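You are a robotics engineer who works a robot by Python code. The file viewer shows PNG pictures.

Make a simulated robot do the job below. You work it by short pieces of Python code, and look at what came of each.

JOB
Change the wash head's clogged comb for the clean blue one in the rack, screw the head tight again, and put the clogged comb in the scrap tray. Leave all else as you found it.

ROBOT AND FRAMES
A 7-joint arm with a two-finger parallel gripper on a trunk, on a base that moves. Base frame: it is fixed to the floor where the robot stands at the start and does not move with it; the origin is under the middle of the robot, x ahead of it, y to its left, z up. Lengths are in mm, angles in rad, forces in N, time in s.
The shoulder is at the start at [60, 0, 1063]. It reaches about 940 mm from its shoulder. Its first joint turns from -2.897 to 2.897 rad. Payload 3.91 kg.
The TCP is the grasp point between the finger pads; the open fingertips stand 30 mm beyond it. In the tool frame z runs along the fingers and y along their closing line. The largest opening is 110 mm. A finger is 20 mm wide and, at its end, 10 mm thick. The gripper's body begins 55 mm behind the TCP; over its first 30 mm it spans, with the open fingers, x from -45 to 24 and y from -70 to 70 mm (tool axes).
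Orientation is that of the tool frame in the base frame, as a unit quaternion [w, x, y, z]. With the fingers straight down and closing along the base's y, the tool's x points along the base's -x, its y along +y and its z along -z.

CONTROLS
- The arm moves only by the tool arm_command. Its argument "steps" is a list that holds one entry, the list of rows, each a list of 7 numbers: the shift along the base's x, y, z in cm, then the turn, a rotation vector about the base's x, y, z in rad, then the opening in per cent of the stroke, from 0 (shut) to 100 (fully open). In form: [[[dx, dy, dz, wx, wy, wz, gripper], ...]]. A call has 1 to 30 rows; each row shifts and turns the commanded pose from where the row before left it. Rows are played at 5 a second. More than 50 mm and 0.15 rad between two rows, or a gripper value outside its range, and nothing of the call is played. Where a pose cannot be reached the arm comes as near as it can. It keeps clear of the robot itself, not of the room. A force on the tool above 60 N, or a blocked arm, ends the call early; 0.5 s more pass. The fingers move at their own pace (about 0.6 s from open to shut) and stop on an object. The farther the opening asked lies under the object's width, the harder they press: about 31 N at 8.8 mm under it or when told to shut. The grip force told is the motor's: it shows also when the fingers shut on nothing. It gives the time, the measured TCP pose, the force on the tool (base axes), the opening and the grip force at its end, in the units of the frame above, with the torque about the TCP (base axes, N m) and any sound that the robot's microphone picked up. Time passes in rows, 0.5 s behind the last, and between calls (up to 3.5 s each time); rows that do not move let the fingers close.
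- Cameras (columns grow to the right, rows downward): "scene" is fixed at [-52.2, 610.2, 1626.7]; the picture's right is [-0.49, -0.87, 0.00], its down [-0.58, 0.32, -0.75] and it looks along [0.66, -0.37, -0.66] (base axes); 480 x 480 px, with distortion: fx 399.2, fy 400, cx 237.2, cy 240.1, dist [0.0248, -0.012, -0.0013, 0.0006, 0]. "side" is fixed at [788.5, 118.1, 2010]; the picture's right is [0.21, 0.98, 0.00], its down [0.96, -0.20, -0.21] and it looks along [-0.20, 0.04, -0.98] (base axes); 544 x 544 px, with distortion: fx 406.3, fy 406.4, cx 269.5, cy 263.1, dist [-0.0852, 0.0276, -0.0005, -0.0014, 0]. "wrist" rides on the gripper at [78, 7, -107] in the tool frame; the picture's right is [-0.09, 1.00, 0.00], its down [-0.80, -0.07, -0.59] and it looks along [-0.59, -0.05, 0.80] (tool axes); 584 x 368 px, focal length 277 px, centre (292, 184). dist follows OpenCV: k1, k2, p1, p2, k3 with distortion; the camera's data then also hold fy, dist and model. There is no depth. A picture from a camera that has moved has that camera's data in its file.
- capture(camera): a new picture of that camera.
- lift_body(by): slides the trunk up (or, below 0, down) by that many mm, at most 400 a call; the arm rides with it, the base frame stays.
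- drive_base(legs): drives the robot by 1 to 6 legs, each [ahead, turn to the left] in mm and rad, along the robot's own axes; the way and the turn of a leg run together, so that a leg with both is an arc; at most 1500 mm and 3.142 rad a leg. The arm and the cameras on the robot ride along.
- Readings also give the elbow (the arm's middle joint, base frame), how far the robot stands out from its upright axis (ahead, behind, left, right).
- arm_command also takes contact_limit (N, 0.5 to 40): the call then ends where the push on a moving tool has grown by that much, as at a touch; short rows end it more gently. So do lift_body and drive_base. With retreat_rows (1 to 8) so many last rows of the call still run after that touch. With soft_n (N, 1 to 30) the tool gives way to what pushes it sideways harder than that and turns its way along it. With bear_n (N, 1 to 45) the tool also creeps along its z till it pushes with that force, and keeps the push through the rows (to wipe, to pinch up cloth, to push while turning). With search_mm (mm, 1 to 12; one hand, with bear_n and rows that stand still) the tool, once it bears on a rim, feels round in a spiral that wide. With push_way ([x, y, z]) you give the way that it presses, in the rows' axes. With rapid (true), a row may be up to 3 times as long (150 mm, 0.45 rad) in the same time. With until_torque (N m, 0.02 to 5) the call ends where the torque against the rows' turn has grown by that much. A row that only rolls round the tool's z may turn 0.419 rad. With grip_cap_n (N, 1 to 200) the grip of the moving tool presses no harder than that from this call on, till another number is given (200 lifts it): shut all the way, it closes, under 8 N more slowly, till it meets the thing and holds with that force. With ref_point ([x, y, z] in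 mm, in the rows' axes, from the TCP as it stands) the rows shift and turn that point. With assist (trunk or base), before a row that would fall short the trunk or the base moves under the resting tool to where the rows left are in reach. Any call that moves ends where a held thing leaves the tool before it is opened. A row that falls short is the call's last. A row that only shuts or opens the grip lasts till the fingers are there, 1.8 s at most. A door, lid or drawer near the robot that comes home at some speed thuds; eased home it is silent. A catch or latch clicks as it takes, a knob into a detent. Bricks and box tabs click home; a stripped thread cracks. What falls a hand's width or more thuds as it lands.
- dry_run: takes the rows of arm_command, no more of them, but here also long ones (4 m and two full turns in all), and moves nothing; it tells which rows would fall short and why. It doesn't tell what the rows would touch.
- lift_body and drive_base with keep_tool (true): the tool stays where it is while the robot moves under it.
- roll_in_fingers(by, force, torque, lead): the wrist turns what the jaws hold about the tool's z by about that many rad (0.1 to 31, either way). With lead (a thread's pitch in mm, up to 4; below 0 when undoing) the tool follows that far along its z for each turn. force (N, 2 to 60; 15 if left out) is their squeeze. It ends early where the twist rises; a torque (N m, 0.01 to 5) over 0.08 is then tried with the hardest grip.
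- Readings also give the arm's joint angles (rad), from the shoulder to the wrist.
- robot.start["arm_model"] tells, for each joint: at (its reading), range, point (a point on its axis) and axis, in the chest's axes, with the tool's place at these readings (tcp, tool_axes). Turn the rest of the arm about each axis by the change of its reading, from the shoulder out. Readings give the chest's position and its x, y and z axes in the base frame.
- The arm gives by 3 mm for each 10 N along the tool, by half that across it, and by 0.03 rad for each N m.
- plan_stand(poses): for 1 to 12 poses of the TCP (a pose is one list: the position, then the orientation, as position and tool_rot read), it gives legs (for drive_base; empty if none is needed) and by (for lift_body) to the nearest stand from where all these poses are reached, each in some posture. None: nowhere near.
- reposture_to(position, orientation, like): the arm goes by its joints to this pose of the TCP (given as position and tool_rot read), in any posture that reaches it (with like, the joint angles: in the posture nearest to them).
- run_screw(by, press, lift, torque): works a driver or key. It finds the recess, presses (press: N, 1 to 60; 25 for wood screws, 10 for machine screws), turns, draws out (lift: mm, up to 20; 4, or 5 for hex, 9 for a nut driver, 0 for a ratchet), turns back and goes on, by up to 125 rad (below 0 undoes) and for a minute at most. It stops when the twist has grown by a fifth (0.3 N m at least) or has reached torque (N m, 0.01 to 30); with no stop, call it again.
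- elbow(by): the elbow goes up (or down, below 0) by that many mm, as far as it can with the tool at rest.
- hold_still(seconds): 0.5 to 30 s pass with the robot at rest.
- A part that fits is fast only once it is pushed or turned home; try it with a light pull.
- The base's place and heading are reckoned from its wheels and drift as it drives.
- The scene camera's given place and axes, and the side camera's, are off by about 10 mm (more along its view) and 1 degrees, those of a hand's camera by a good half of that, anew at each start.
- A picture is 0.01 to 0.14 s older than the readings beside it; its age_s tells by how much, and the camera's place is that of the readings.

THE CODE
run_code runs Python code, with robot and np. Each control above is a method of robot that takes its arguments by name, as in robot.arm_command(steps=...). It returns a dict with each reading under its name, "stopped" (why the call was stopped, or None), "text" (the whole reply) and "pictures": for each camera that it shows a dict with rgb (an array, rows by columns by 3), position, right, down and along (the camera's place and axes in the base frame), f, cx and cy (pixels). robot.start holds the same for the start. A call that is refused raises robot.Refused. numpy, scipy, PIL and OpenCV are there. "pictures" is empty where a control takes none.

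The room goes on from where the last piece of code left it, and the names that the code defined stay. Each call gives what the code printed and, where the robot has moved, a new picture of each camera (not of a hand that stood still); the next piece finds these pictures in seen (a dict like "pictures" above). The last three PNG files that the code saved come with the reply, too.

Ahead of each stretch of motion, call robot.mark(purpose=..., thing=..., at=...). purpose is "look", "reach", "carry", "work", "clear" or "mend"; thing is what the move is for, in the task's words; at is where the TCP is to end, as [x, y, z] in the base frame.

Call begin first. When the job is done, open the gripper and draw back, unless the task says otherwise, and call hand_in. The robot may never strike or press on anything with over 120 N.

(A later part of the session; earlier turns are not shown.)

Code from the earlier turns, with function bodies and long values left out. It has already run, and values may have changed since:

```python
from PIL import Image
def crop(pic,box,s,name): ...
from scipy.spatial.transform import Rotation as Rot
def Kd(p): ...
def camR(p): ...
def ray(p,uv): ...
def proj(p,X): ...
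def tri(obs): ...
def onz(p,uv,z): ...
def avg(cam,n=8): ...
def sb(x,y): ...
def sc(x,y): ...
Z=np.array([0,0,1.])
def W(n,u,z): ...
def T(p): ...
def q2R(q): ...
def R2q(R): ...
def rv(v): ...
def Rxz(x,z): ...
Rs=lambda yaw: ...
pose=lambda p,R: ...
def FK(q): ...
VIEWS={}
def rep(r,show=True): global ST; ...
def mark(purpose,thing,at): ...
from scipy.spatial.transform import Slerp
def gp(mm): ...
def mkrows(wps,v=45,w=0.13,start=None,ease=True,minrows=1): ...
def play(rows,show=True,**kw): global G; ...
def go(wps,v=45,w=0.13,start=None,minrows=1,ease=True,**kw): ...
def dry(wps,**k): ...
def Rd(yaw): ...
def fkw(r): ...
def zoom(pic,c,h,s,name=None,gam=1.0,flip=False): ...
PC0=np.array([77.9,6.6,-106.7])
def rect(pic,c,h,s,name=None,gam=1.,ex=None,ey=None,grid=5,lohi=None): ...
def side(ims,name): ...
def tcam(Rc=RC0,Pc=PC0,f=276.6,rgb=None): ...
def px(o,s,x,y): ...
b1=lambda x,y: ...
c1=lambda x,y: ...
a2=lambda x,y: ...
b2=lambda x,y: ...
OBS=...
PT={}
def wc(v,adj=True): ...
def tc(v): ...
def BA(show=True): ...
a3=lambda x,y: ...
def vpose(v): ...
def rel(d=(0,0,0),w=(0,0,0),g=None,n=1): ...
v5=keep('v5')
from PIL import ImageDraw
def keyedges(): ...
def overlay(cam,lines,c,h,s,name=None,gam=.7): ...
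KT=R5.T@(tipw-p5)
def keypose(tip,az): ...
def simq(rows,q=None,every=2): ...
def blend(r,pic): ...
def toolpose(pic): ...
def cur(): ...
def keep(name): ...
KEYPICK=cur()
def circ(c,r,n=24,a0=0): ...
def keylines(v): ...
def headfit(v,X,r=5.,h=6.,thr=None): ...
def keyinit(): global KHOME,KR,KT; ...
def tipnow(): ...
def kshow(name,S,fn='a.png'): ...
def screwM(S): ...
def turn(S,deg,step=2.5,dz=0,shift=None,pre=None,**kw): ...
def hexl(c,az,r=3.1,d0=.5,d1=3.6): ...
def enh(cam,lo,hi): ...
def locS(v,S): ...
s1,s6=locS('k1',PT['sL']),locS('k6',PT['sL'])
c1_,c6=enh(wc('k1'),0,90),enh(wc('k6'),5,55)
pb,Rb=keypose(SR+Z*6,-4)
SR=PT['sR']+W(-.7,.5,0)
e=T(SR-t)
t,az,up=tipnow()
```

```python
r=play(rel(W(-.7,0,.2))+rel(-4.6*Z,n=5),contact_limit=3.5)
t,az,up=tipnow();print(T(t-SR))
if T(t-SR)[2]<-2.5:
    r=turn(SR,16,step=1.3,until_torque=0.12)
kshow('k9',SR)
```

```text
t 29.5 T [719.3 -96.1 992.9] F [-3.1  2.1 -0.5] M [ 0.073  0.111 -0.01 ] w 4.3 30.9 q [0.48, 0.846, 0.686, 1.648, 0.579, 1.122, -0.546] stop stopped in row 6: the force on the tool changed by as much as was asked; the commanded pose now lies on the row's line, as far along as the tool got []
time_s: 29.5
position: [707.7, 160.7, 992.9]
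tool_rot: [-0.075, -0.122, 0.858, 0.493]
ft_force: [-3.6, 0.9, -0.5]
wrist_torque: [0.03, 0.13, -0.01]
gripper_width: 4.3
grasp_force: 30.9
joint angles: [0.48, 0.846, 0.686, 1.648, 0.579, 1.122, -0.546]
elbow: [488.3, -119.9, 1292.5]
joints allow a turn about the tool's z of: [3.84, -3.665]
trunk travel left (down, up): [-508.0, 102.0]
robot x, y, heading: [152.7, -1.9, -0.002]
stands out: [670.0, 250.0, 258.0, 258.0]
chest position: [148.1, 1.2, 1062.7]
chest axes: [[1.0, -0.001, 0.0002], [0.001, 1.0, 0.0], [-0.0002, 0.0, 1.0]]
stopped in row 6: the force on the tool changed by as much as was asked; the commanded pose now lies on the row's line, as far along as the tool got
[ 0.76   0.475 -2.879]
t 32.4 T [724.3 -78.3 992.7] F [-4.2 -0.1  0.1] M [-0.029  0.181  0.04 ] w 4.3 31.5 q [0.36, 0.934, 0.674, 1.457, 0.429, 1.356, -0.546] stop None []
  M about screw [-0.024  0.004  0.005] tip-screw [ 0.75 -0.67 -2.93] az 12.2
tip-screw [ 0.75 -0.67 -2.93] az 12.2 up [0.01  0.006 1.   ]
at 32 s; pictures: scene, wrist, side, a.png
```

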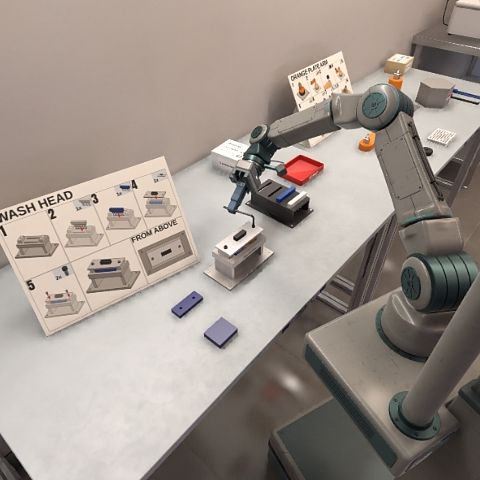

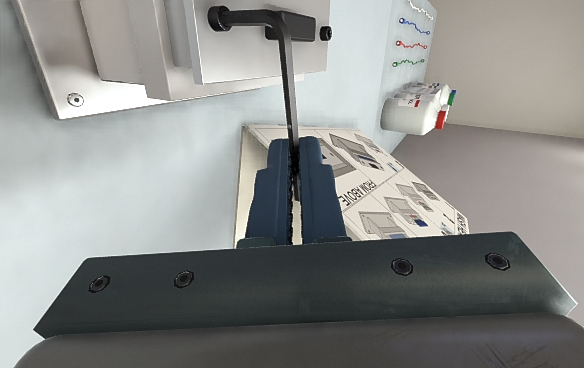

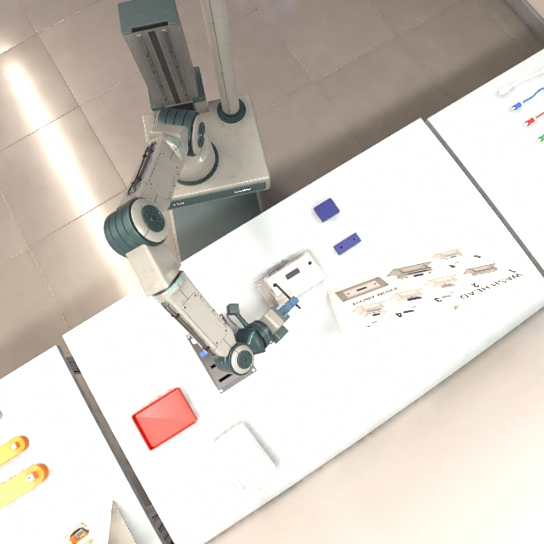

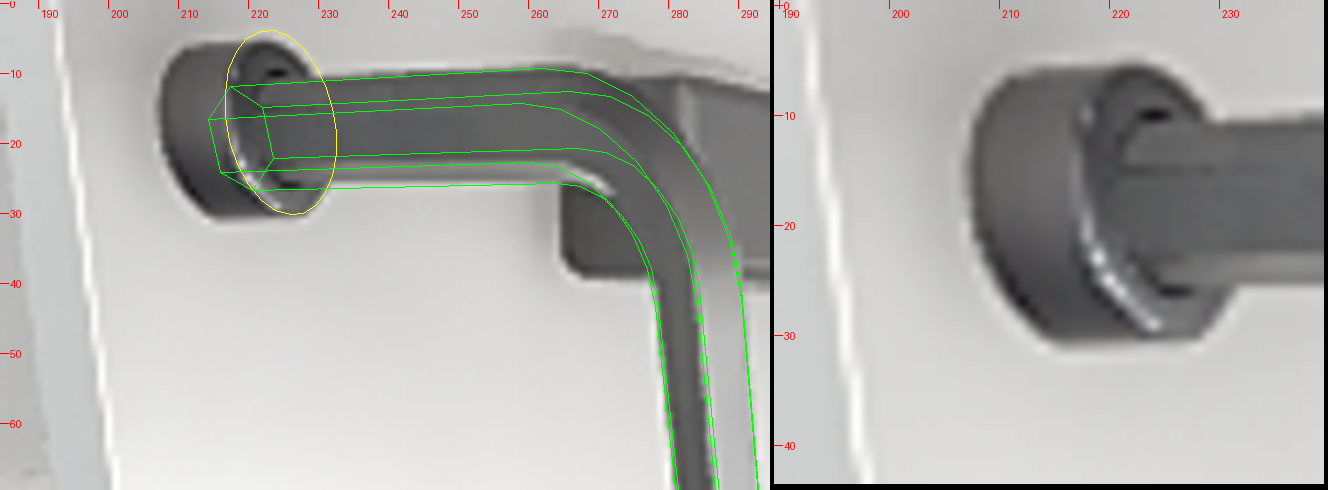

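```python
r=turn(SR,20,step=2.5,until_torque=0.12,shift=W(-.8,0,0))
if not r['stopped']:
    r=play(rel(16*Z,n=3))
    keep('k10');print(r['elbow'])
    c=enh(wc('k10'),0,120);s=locS('k10',PT['sR']);az=tipnow()[1]
    side([zoom(c,(197,19),14,15),overlay(c,hexl(s,az-10),(197,19),14,15,gam=1),overlay(c,hexl(s,-5),(197,19),14,15,gam=1)],'a.png')
```

```text
t 34.3 T [720.9 -51.9 992.3] F [-3.7 -1.9  0.9] M [-0.115  0.149  0.07 ] w 4.3 31.5 q [0.215, 1.026, 0.682, 1.258, 0.271, 1.621, -0.604] stop None []
  M about screw [-0.02  -0.058  0.018] tip-screw [ 0.31  0.86 -3.05] az 32.1
t 35.4 T [ 722.7  -51.8 1009.2] F [-0.7 -0.6 -0.2] M [ 0.006 -0.013  0.   ] w 4.3 31.0 q [0.218, 1.005, 0.691, 1.251, 0.284, 1.637, -0.59] stop None []
[539.5, -50.9, 1241.1]
k10 shift [ 1.583 -1.338] size 1.047
at 35 s; pictures: scene, wrist, side, a.png
```

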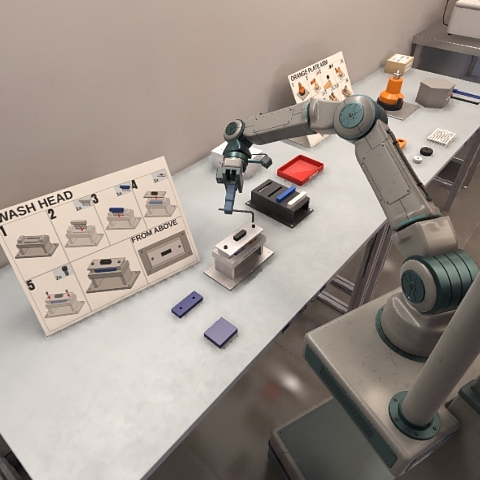

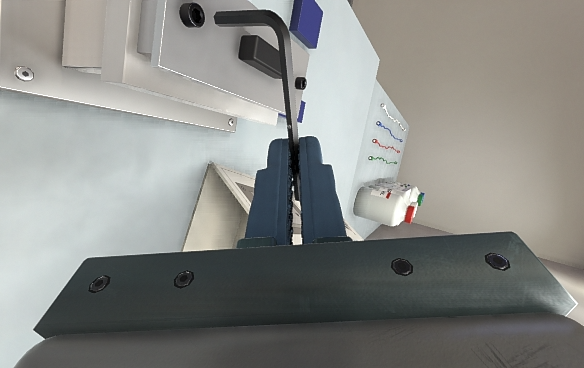

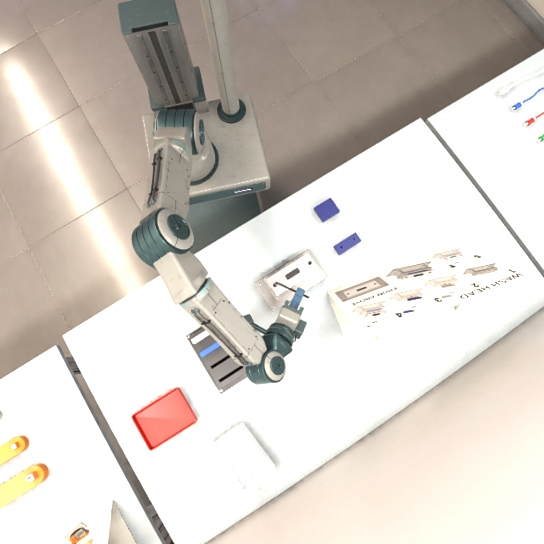

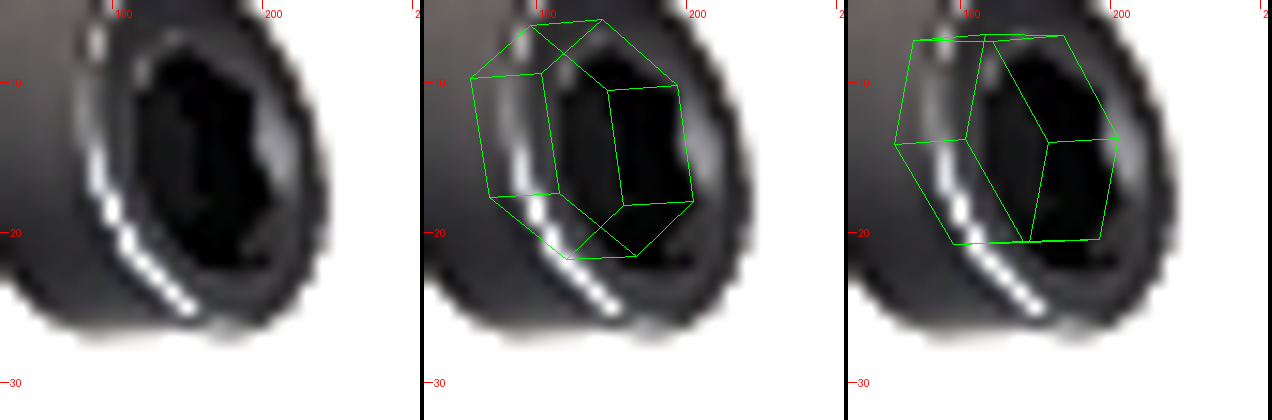

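```python
p0,R0=cur();pk,Rk2=KEYPICK
sl=Slerp([0,1],Rot.from_matrix([R0,Rk2]));print(Rot.from_matrix(Rk2@R0.T).magnitude())
wps=[(p0+W(-25,10,25),sl(.1).as_matrix(),0),(W(580,130,1040),sl(.65).as_matrix(),0),(pk+Z*45,Rk2,0),(pk+Z*4,Rk2,0)]
rows=mkrows(wps)
def trace(rows,pts_):
    p,R=cur()
    for r_ in rows:
        p=p+np.array(r_[:3])*10;R=rv(r_[3:6])@R;print(T(p).round(),*[T(p+R@np.array(x)).round() for x in pts_])
trace(rows,[KT,PC0,(0,0,-205)])
print(robot.dry_run(steps=[rows])['text'])
```

```text
1.8070098093665818
[ 715.  -50. 1019.] [651. -71. 973.] [ 696. -165. 1081.] [ 808. -195. 1130.]
[ 697.  -42. 1034.] [640. -69. 983.] [ 678. -155. 1100.] [ 786. -175. 1162.]
[ 681.  -29. 1036.] [630. -62. 981.] [ 661. -139. 1106.] [ 763. -150. 1180.]
[ 665.  -10. 1037.] [622. -49. 979.] [ 644. -117. 1112.] [ 738. -118. 1195.]
[ 649.   12. 1038.] [615. -32. 979.] [ 627.  -92. 1116.] [ 711.  -83. 1209.]
[ 634.   37. 1039.] [608. -12. 979.] [ 609.  -64. 1121.] [ 683.  -45. 1220.]
[ 619.   64. 1039.] [602.  10. 981.] [ 591.  -34. 1124.] [ 653.   -5. 1229.]
[ 604.   90. 1040.] [596.  32. 983.] [ 573.   -4. 1127.] [ 622.   34. 1236.]
[ 589.  115. 1040.] [590.  54. 986.] [ 555.   24. 1129.] [ 590.   70. 1240.]
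[ 574.  138. 1039.] [584.  74. 989.] [ 536.   50. 1129.] [ 557.  104. 1241.]
[ 557.  166. 1028.] [575.  99. 983.] [ 513.   80. 1119.] [ 520.  141. 1228.]
[ 538.  194. 1007.] [564. 127. 968.] [ 490.  111. 1098.] [ 483.  178. 1204.]
[522. 218. 979.] [556. 151. 947.] [ 470.  137. 1070.] [ 448.  210. 1170.]
[512. 233. 948.] [553. 166. 923.] [ 455.  155. 1037.] [ 419.  231. 1130.]
[511. 236. 911.] [554. 169. 891.] [ 451.  158. 1000.] [ 408.  236. 1089.]
[511. 236. 889.] [554. 169. 869.] [451. 158. 978.] [ 408.  236. 1067.]
every row is in reach
at 35 s; pictures: scene, wrist, side
```

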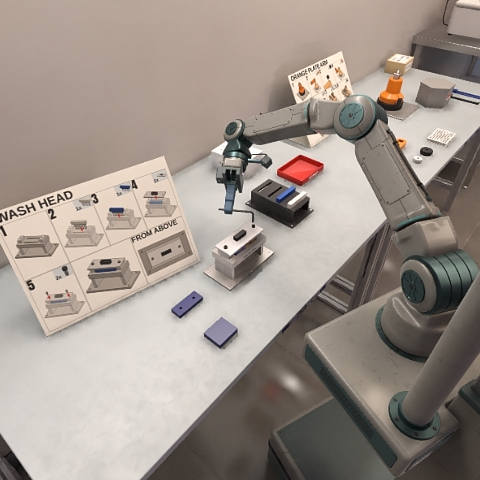

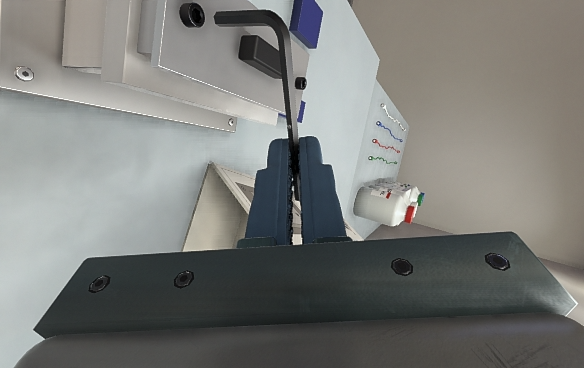

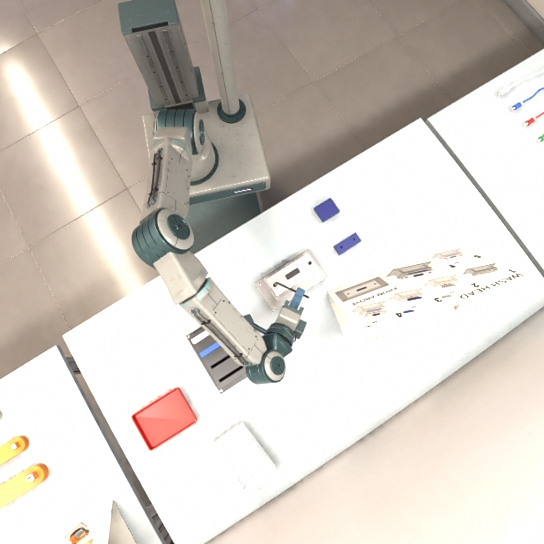

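```python
mark('carry','hex key back to its block',pk)
wps[-1]=(pk+Z*7,Rk2,0)
r=go(wps)
r=go([(pk+Z*.3,Rk2,0)],v=3,ease=False,contact_limit=3)
print(T(cur()[0]-pk))
v=keep('k11');side([zoom(v,(270,105),(80,105),4,gam=.7),zoom(v5,(270,105),(80,105),4,gam=.7)],'a.png')
```

```text
t 39.1 T [508.5 235.  892.6] F [-0.4  0.  -0.5] M [ 0.006 -0.013  0.   ] w 4.3 31.3 q [-0.976, 0.515, 0.403, 2.285, -1.531, 0.609, 0.787] stop None []
t 40.0 T [512.2 236.6 885.7] F [0.4 0.1 0.5] M [-0.002  0.022  0.01 ] w 4.3 30.8 q [-0.981, 0.538, 0.393, 2.281, -1.571, 0.611, 0.831] stop None []
[1.103 0.356 0.05 ]
at 40 s; pictures: scene, wrist, side, a.png
```

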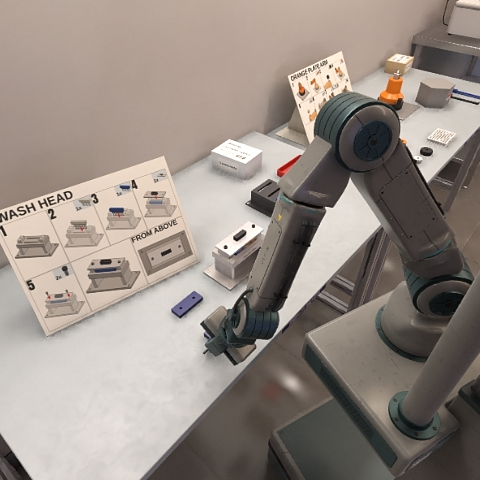

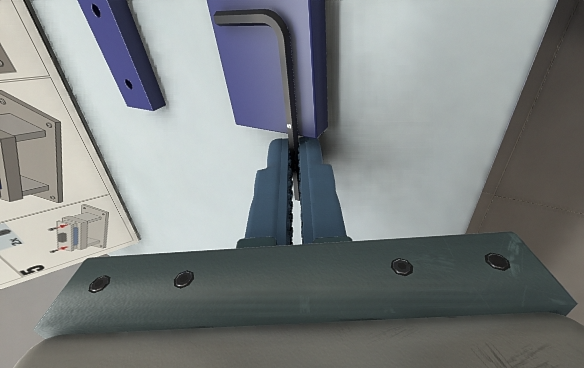

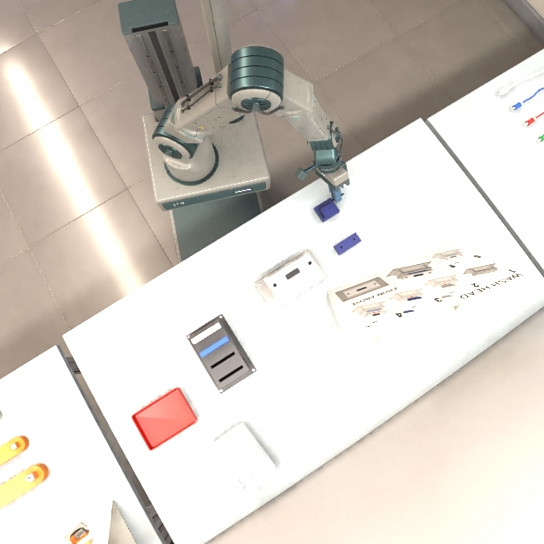

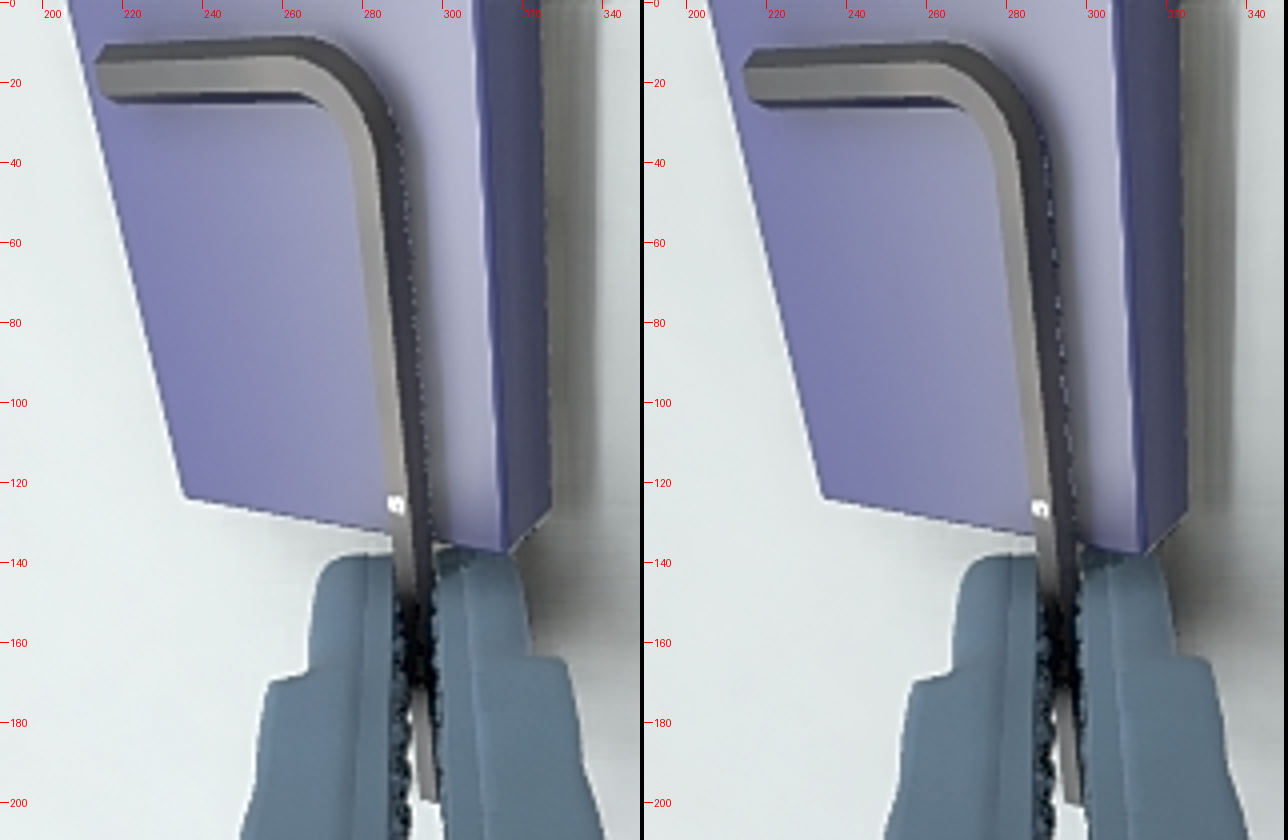

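```python
p0,R0=cur()
mark('clear','hex key',p0-40*R0[:,2])
r=play(rel(g=gp(13))+rel(-14*R0[:,2],g=gp(13))+rel(-26*R0[:,2],g=gp(16)))
keep('k12')
ps=PT['sL']+Z*42
mark('reach','left screw',PT['sL']+Z*25)
p0,R0=cur();sl=Slerp([0,1],Rot.from_matrix([R0,Rd(30)]))
r=go([(W(540,180,1005),sl(.45).as_matrix(),gp(20)),(ps+W(-15,18,20),Rd(30),gp(22)),(ps,Rd(30),gp(22))])
v=keep('s1');print(T(cur()[0]-PT['sL']))
overlay(wc('s1'),[circ(PT['sL'],5)],(295,130),(80,70),7,'a.png')
zoom(VIEWS['k12']['pic'],(270,105),(80,105),4,'b.png',gam=.7)
```

```text
t 41.5 T [491.3 234.9 919.9] F [-0.4  0.4  0.4] M [-0.022 -0.002 -0.02 ] w 16.2 0.0 q [-0.977, 0.428, 0.445, 2.313, -1.408, 0.627, 0.712] stop None []
t 44.2 T [658.5  40.6 992.8] F [-0.3  0.5 -0.2] M [ 0.069 -0.015 -0.01 ] w 22.2 0.0 q [-0.216, 0.445, 0.476, 1.871, -0.257, 0.885, -0.07] stop None []
[ 2.14   0.538 41.085]
a.png origin [215  60] 7
b.png origin 190 0 scale 4
at 44 s; pictures: scene, wrist, side, a.png, b.png
```

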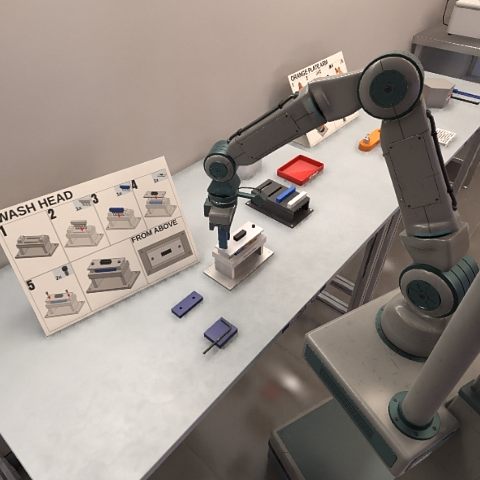

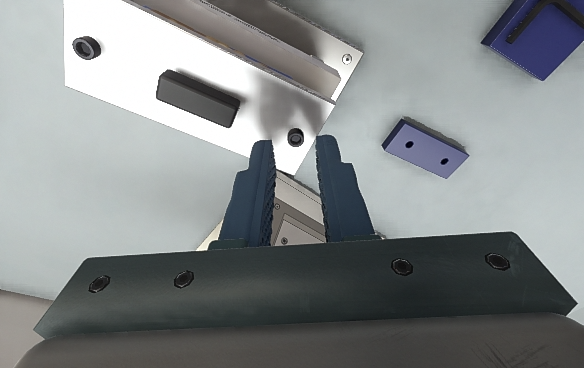

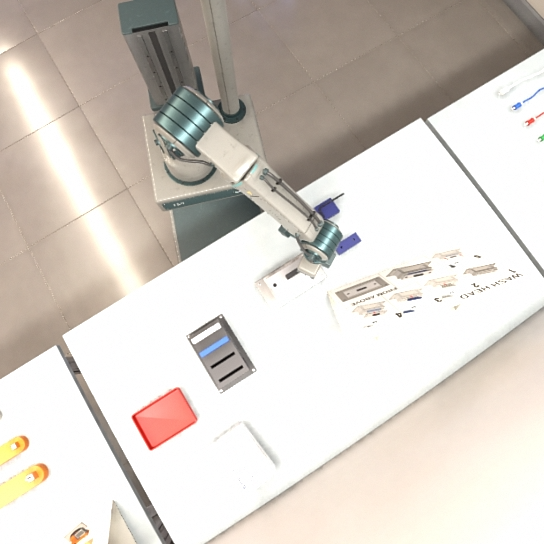

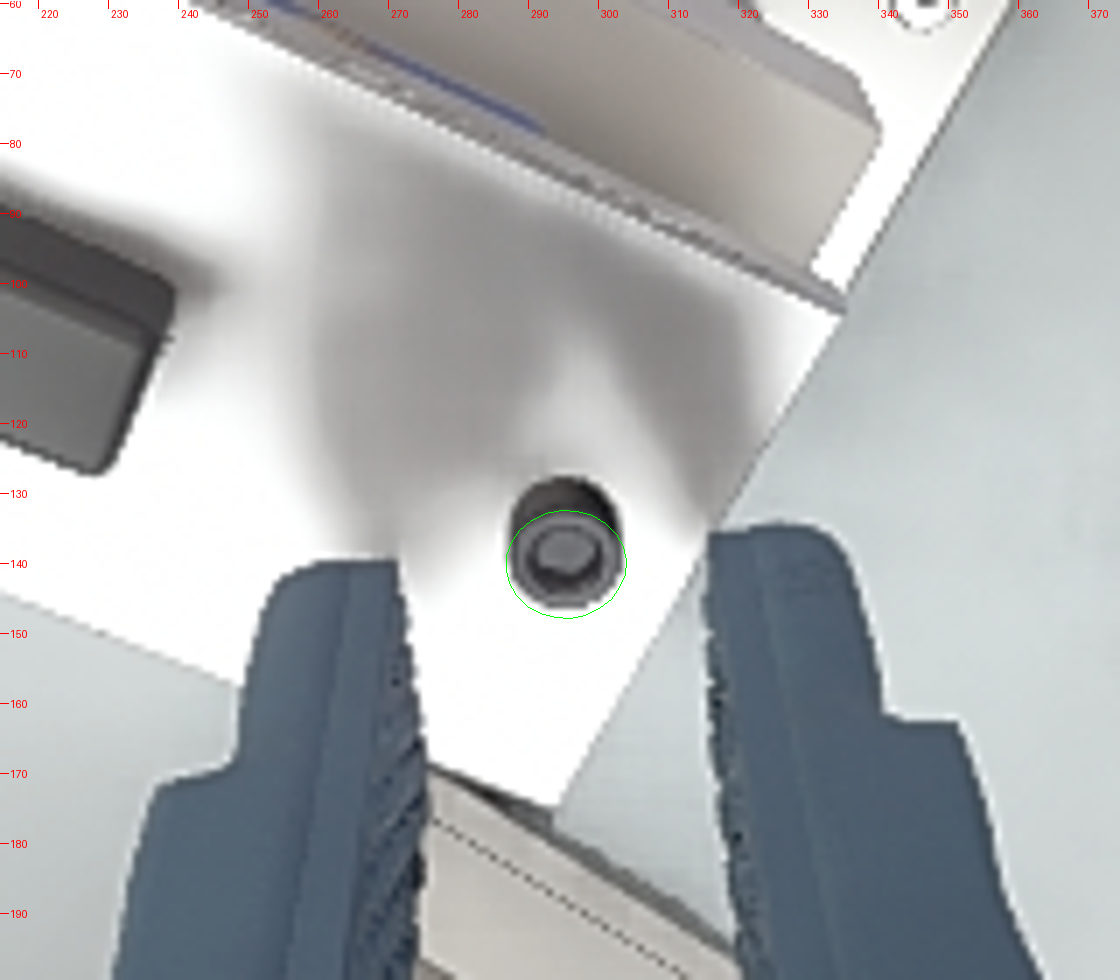

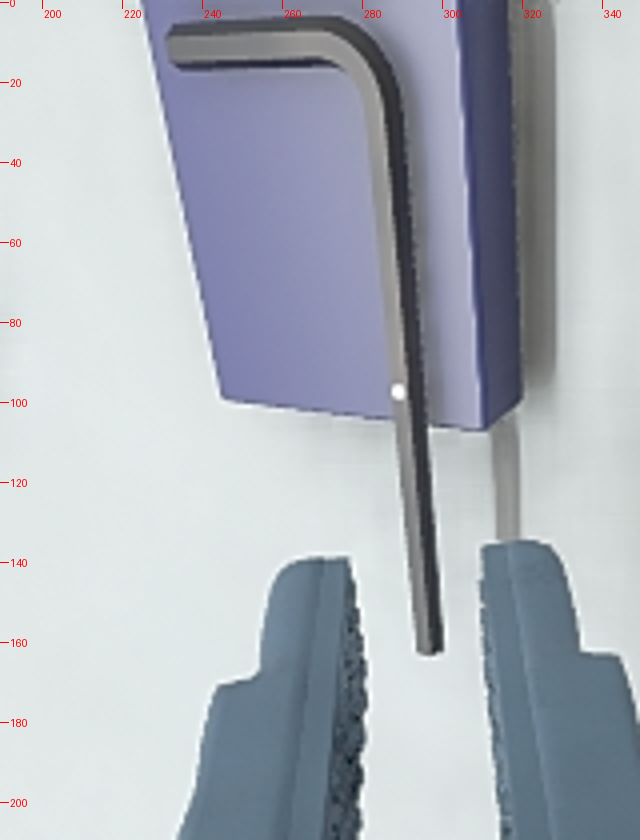

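```python
def blob(v,uv,h=7,dark=True,frac=.5):
    a=(VIEWS[v]['pic'] if isinstance(v,str) else v)['rgb'].astype(float).mean(2)
    for it in range(2):
        x0,y0=max(0,int(round(uv[0]))-h),max(0,int(round(uv[1]))-h);g=a[y0:y0+2*h+1,x0:x0+2*h+1]
        if not dark: g=255-g
        bg=np.median(np.r_[g[0],g[-1],g[:,0],g[:,-1]]);lo=g.min();wt=np.clip((bg*frac+lo*(1-frac)-g)/(.3*(bg-lo))+.5,0,1)
        yy,xx=np.mgrid[:g.shape[0],:g.shape[1]];uv=(x0+(wt*xx).sum()/wt.sum(),y0+(wt*yy).sum()/wt.sum())
    return uv
def patches(v,names,fn,h=11,s=10):
    cam=wc(v);ims=[]
    for k in names:
        uv=OBS.get(v,{}).get(k);u0=proj(cam,PT[k])[0] if k in PT else uv;im=zoom(cam,u0,h,s,gam=.7);d=ImageDraw.Draw(im);o=np.round(u0)-h
        for u,col in ((u0,(0,255,0)),(uv,(255,0,0))):
            if u is not None:
                x,y=(np.array(u)-o+.5)*s;d.line([(x-5,y),(x+5,y)],fill=col);d.line([(x,y-5),(x,y+5)],fill=col)
        d.text((5,2*h*s-12),f'{k} {u0[0]:.1f},{u0[1]:.1f}',fill=(255,0,255));ims.append(im)
    n=6;o=Image.new('RGB',(min(n,len(ims))*(2*h*s+4),-(-len(ims)//n)*(2*h*s+4)))
    for i,im in enumerate(ims): o.paste(im,(i%n*(2*h*s+4),i//n*(2*h*s+4)))
    o.save(fn)
a=lambda x,y:px((215,60),7,x,y)
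OBS['s1']={'sL':headfit('s1',PT['sL']),'sR':headfit('s1',PT['sR']),'hL':blob('s1',(444,160.5)),'hR':blob('s1',(409,144.5)),'cBL':a(556,808),'cFL':a(845,317),'pFL':blob('s1',(347,59),2)}
OBS['v4']['hL']=blob('v4',(129.2,81.8));OBS['v4']['hR']=blob('v4',(98.8,9.3),9)
patches('s1',['sL','sR','hL','hR','cBL','cFL','cBR','pFL','kBR','kBL'],'a.png')
BA(['sL','sR','hL','hR','cBL','cFL','cBR','cFR'])
zoom(wc('s1'),(197,100),(55,45),9,'b.png',gam=.6)
rect(wc('s1'),(PT['hL']+PT['hR'])/2,(50,25),11,'c.png',gam=.6)
```

```text
s1 shift [-3.058 -4.204] size 1.249
s1 shift [-1.856 -0.578] size 0.993
s1 sL [1.91  3.434]
cal [-0.001 -0.002  0.003  0.249 -1.399  3.061  0.934  0.868 -0.23  -0.21 ] 
sd  [0.002 0.002 0.002 0.529 0.315 0.705 0.929 0.132 0.1   0.465] cost 38.941797638371135
v0 [ 0.045  0.068  0.053  0.    -0.    -0.   ]
v1 [ 0.042 -0.175  0.059  0.     0.    -0.   ]
v2 [-0.145 -0.055  0.027  0.     0.     0.   ]
v3 [-0.225 -0.183  0.031 -0.    -0.    -0.   ]
v4 [ 0.109  0.202 -0.162  0.    -0.     0.001]
v5 [ 0.259  0.055  0.137 -0.    -0.    -0.   ]
k1 [ 0.071 -0.281  0.021 -0.    -0.     0.   ]
s1 [-0.155  0.39  -0.171 -0.    -0.    -0.   ]
cBL [681.78  50.47 947.85] [0.6 0.5 0.8]
cBR [680.39 -85.23 947.85] [0.8 0.6 0.9]
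cFL [629.31  50.96 947.85] [0.4 0.4 0.9]
cFR [627.83 -85.04 947.85] [0.6 0.5 0.9]
hL [657.37 205.63 861.15] [0.5 0.7 0.7]
hR [656.94 161.49 861.16] [0.6 0.6 0.7]
sL [656.19  38.7  952.53] [0.5 0.4 0.7]
sR [655.34 -73.09 952.5 ] [0.5 0.3 0.7]
b.png origin 142 55 scale 9
at 44 s; pictures: a.png, b.png, c.png
```

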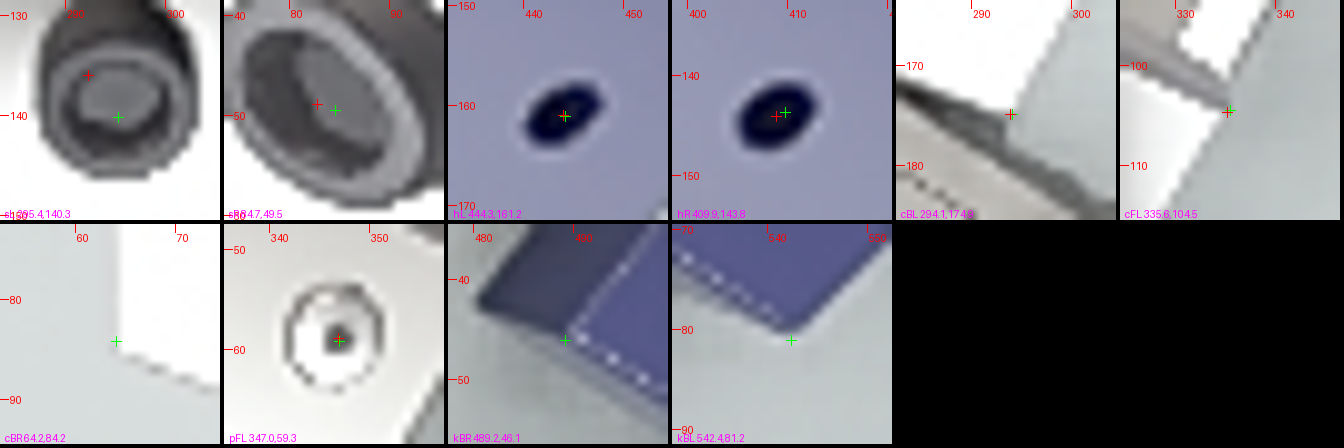

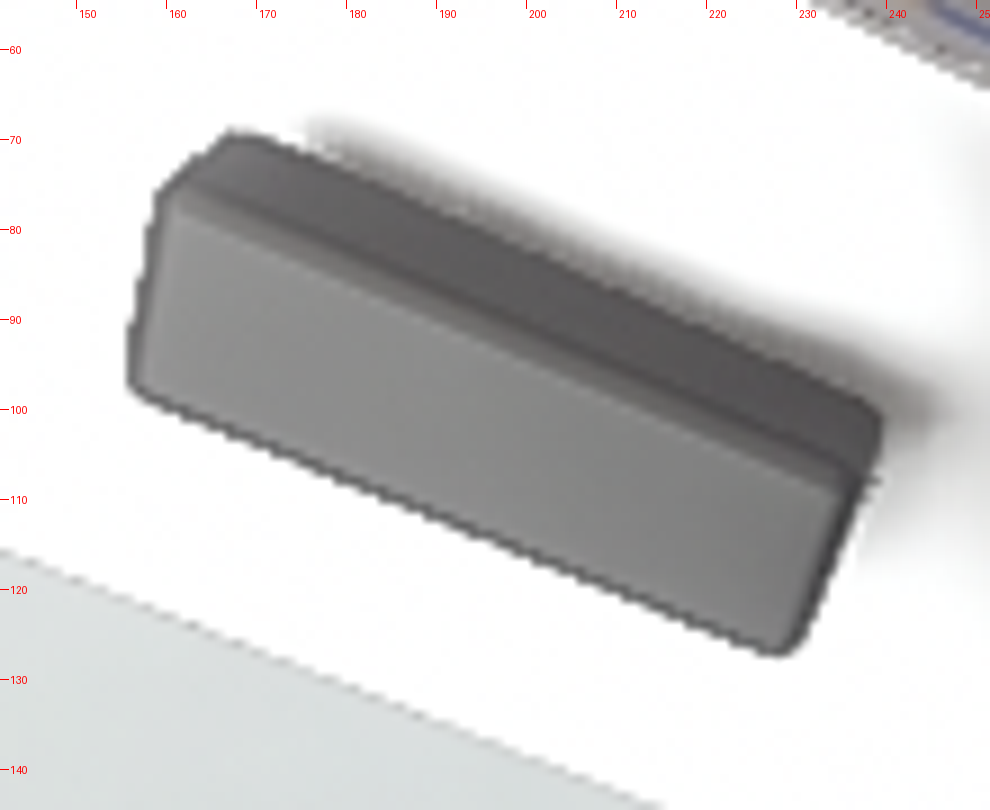

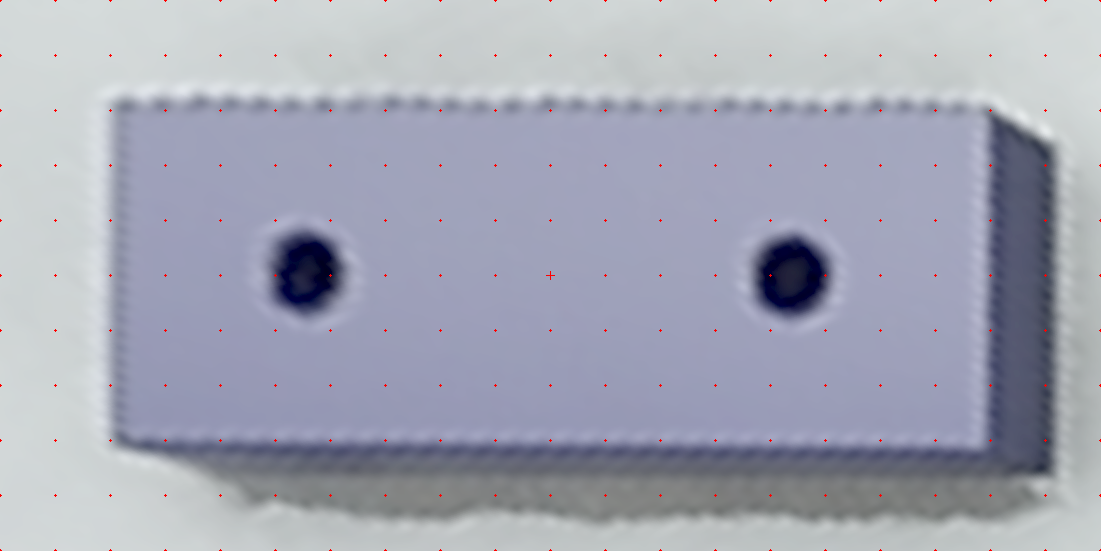

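```python
OBS['s1']['sL']=(295.3,139.5);OBS['s1']['cBR']=(64.1,85.0)
BA(['sL','sR','hL','hR','cBL'])
tg=PT['sL']+Z*25.8
r=go([(tg,Rd(30),gp(18))],v=5,contact_limit=4)
p,R=cur();print(T(p-tg),T(R[:,2]))
v=keep('s2')
X=onz(wc('s2'),headfit('s2',PT['sL'],thr=60),PT['sL'][2]);print(R.T@(X-p))
overlay(wc('s2'),[circ(PT['sL'],5),(circ(p+R[:,2]*(p[2]-PT['sL'][2]),4),(255,0,0))],(295,150),(50,40),10,'a.png')
```

```text
cal [-0.001 -0.002  0.003  0.171 -1.474  3.133  0.865  0.864 -0.232 -0.148] 
sd  [0.002 0.002 0.002 0.519 0.311 0.702 0.923 0.132 0.1   0.459] cost 16.392054276177817
v0 [ 0.063  0.02   0.017  0.    -0.    -0.   ]
v1 [ 0.092 -0.065  0.066  0.     0.    -0.   ]
v2 [-0.16   0.057 -0.06   0.     0.     0.   ]
v3 [-0.212 -0.179  0.027 -0.    -0.    -0.   ]
v4 [ 0.104  0.187 -0.168  0.    -0.     0.   ]
v5 [ 0.251  0.042  0.133 -0.    -0.    -0.   ]
k1 [-0.162 -0.219  0.267 -0.     0.     0.   ]
s1 [ 0.024  0.152 -0.286  0.     0.    -0.   ]
cBL [682.3   50.58 947.04] [0.5 0.5 0.7]
hL [657.4  205.58 861.  ] [0.5 0.6 0.7]
hR [657.01 161.43 861.  ] [0.5 0.6 0.7]
sL [656.1  39.  952.7] [0.4 0.4 0.7]
sR [655.21 -73.05 952.68] [0.5 0.3 0.7]
t 45.7 T [653.8  40.5 979.1] F [ 0.4 -0.   0. ] M [ 0.009 -0.003 -0.01 ] w 19.0 0.2 q [-0.225, 0.457, 0.464, 1.899, -0.267, 0.843, -0.051] stop None []
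[-1.192  0.554  0.749] [ 0.002  0.001 -1.   ]
s2 shift [0.77  0.263] size 0.9
[-0.914 -0.662 26.551]
a.png origin [245 110] 10
at 46 s; pictures: scene, wrist, side, a.png
```

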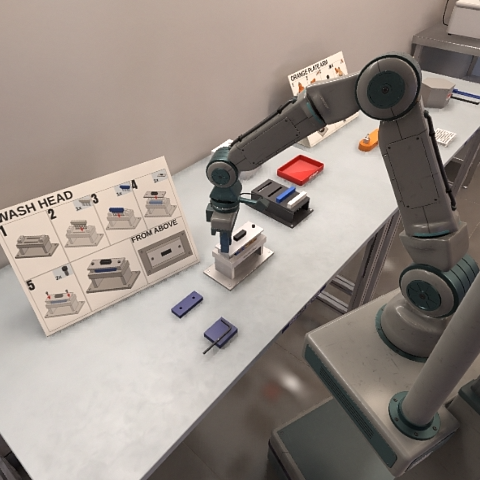

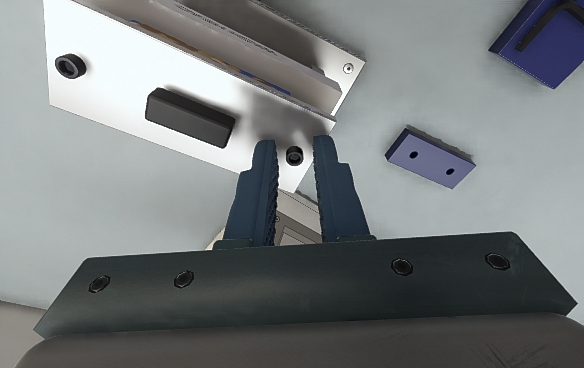

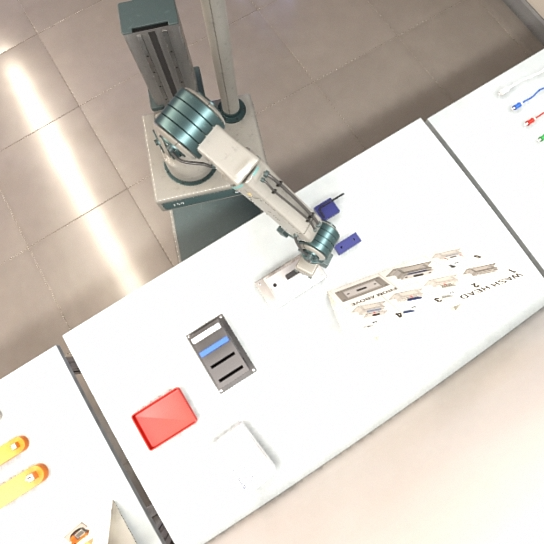

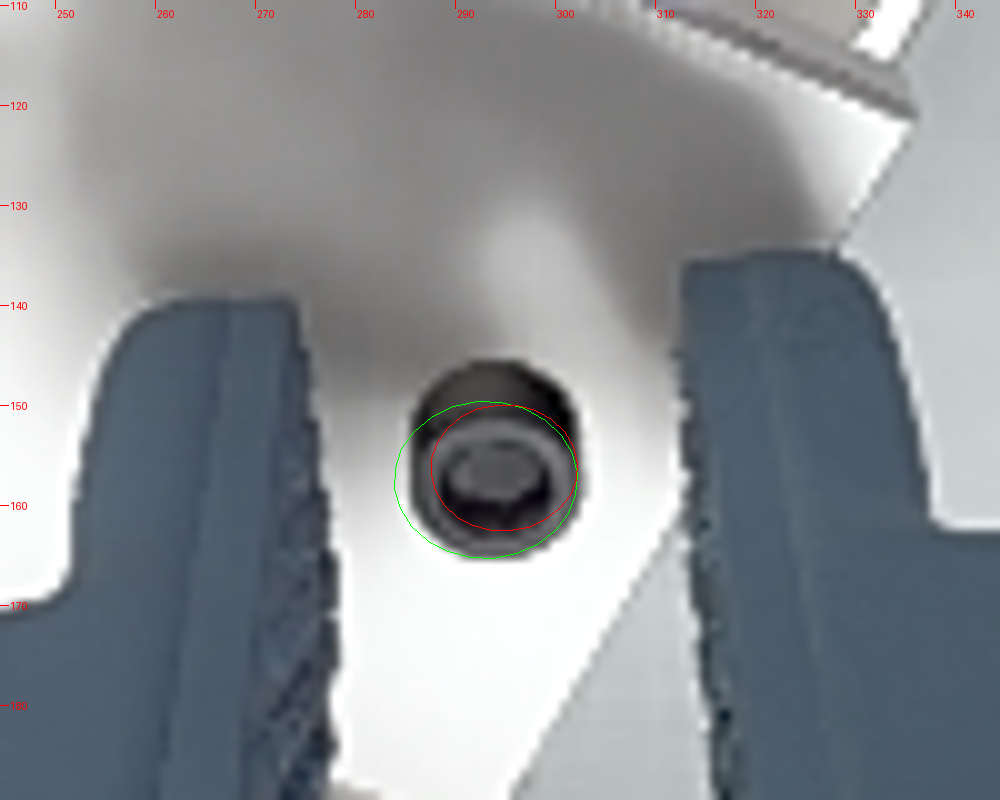

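```python
mark('work','left screw',tg)
p,R=cur()
r=play(rel(R@np.array([-.8,-.35,.4])))
z0=cur()[0].copy()
r=rep(robot.roll_in_fingers(by=-6.3,force=15,lead=-1.0));print(r['text'])
G=gp(r['gripper_width'])
def yawnow():
    x=T(-cur()[1][:,0]);return np.rad2deg(np.arctan2(x[1],x[0]))
def sshow(name,S,fn='a.png'):
    keep(name);p,R=cur();print('tcp-S',T(p-S),'yaw',yawnow(),'z',T(R[:,2]))
    side([overlay(wc(name),[circ(S,5),(circ(p+R[:,2]*(p[2]-S[2]),4),(255,0,0))],(295,150),(36,36),9),zoom(wc(name),(295,150),36,9,gam=.55)],fn)
sshow('s3',PT['sL']+Z*1)
```

```text
t 46.3 T [656.2  37.7 978.7] F [-0.  -0.1  0.3] M [-0.043  0.027 -0.03 ] w 19.0 0.2 q [-0.223, 0.459, 0.464, 1.897, -0.269, 0.845, -0.052] stop None []
t 59.6 T [657.1  40.2 980.8] F [-0.5  0.4 -0.1] M [ 0.002 -0.022  0.02 ] w 15.9 0.0 q [0.222, 0.719, 1.133, 1.888, -0.761, 1.049, -2.815] stop None []
time_s: 59.6
position: [601.9, 266.7, 980.8]
tool_rot: [0.001, 0.899, 0.439, 0.0]
ft_force: [-0.6, 0.2, -0.1]
mean force: [0.16, 0.07, -1.09]
wrist_torque: [0.01, -0.02, 0.02]
gripper_width: 15.9
grasp_force: 0.0
joint angles: [0.222, 0.719, 1.133, 1.888, -0.761, 1.049, -2.815]
elbow: [472.4, -26.2, 1338.2]
trunk travel left (down, up): [-508.0, 102.0]
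robot x, y, heading: [152.8, -1.9, -0.002]
stands out: [530.0, 250.0, 348.0, 258.0]
chest position: [148.9, 0.8, 1063.3]
chest axes: [[1.0, -0.0012, 0.0], [0.0012, 1.0, -0.0001], [0.0, 0.0001, 1.0]]
fingers rolled: -6.301
strokes: 3
tcp-S [ 0.439  0.426 28.156] yaw -148.34857849678824 z [-0.    -0.001 -1.   ]
at 60 s; pictures: scene, wrist, side, a.png
```

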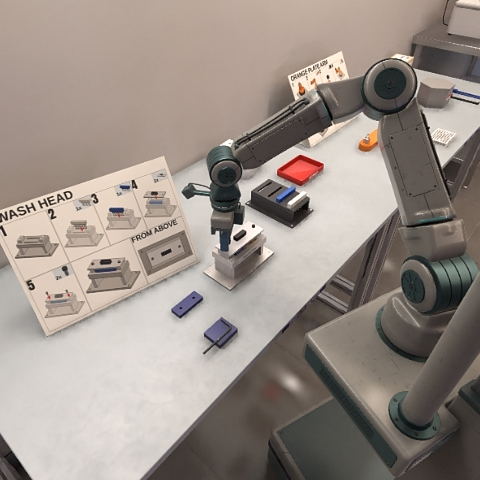

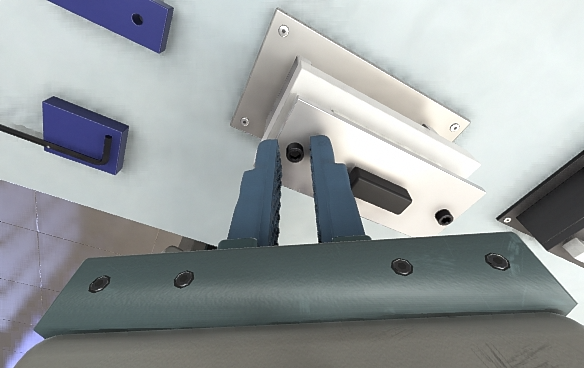

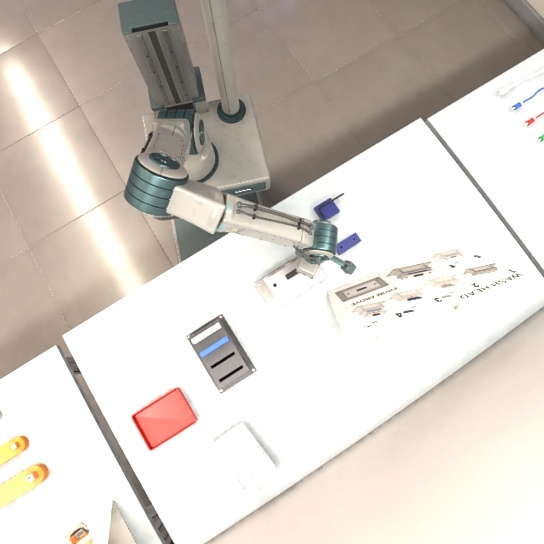

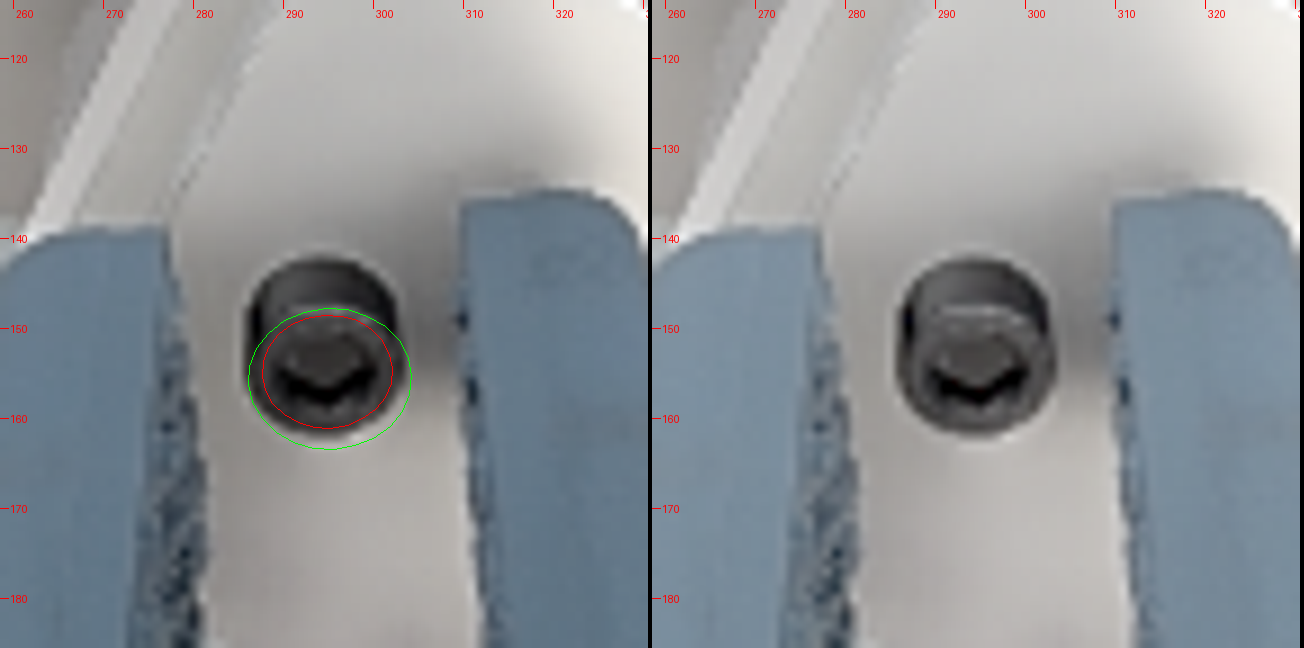

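```python
cam=wc('s3');g=lambda k,h=2:blob('s3',proj(cam,PT[k])[0],h)
OBS['s3']={'pBL':blob('s3',(283,32),2),'pFL':blob('s3',(244.5,122),2),'pBR':blob('s3',(455,128),2),'hR':blob('s3',(137.5,19.5),10),'sR':headfit('s3',PT['sR'])}
patches('s3',['pBL','pFL','pBR','hR','sR','cBL','cBR','kBR','kFR','kBL','rFL'],'a.png')
```

```text
s3 shift [ 0.157 -0.535] size 0.992
at 60 s; pictures: a.png
```

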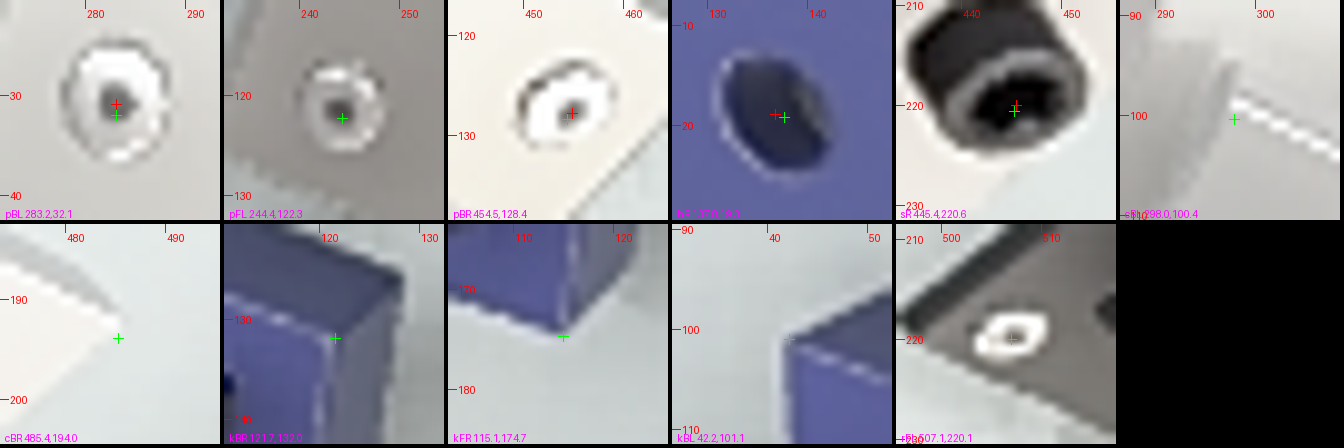

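```python
OBS['s3']['pFL']=(244.1,121.7);OBS['s3']['rFL']=(507.3,219.7)
BA(['sL','sR','hL','hR','cBL'])
r=play(rel(-2.6*Z));print(T(cur()[0]-PT['sL']))
r=rep(robot.roll_in_fingers(by=-15.7,force=15,lead=-1.0));print(r['text'].split('chest axes')[1])
G=gp(r['gripper_width'])
sshow('s4',PT['sL']+Z*3.5)
```

```text
cal [-0.001 -0.002  0.003  0.118 -1.472  3.407  0.748  0.824 -0.242 -0.124] 
sd  [0.001 0.002 0.001 0.431 0.229 0.616 0.776 0.118 0.098 0.445] cost 17.32131845840067
v0 [ 0.075 -0.013  0.    -0.    -0.    -0.   ]
v1 [ 0.107 -0.118  0.102  0.     0.    -0.   ]
v2 [-0.113  0.092 -0.036  0.     0.     0.   ]
v3 [-0.205 -0.17   0.044  0.    -0.    -0.   ]
v4 [ 0.104  0.207 -0.131  0.    -0.     0.001]
v5 [ 0.256  0.069  0.154 -0.    -0.    -0.   ]
k1 [-0.232 -0.139  0.199 -0.     0.     0.   ]
s1 [ 0.02   0.21  -0.201  0.     0.     0.   ]
s3 [-0.014 -0.133 -0.132 -0.     0.    -0.   ]
cBL [682.5   50.73 946.82] [0.4 0.4 0.6]
hL [657.44 205.71 861.  ] [0.4 0.4 0.5]
hR [656.94 161.61 861.03] [0.4 0.3 0.5]
sL [656.32  39.13 952.42] [0.3 0.3 0.5]
sR [655.44 -73.03 952.39] [0.3 0.3 0.5]
t 60.2 T [657.1  38.9 978.1] F [-0.1  0.8 -0.2] M [0.003 0.009 0.   ] w 15.9 0.0 q [0.22, 0.723, 1.127, 1.89, -0.764, 1.045, -2.813] stop None []
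[ 0.196 -0.285 26.491]
t 93.5 T [656.   40.1 982.8] F [0.3 0.2 0. ] M [-0.028  0.01   0.   ] w 15.6 0.0 q [0.197, 0.693, 1.098, 1.885, -0.737, 1.047, -2.845] stop None []
: [[1.0, -0.0011, -0.0001], [0.0011, 1.0, -0.0002], [0.0001, 0.0002, 1.0]]
fingers rolled: -15.708
strokes: 6
tcp-S [-0.441  0.066 27.509] yaw -147.5153332235553 z [-0.002 -0.019 -1.   ]
at 94 s; pictures: scene, wrist, side, a.png
```

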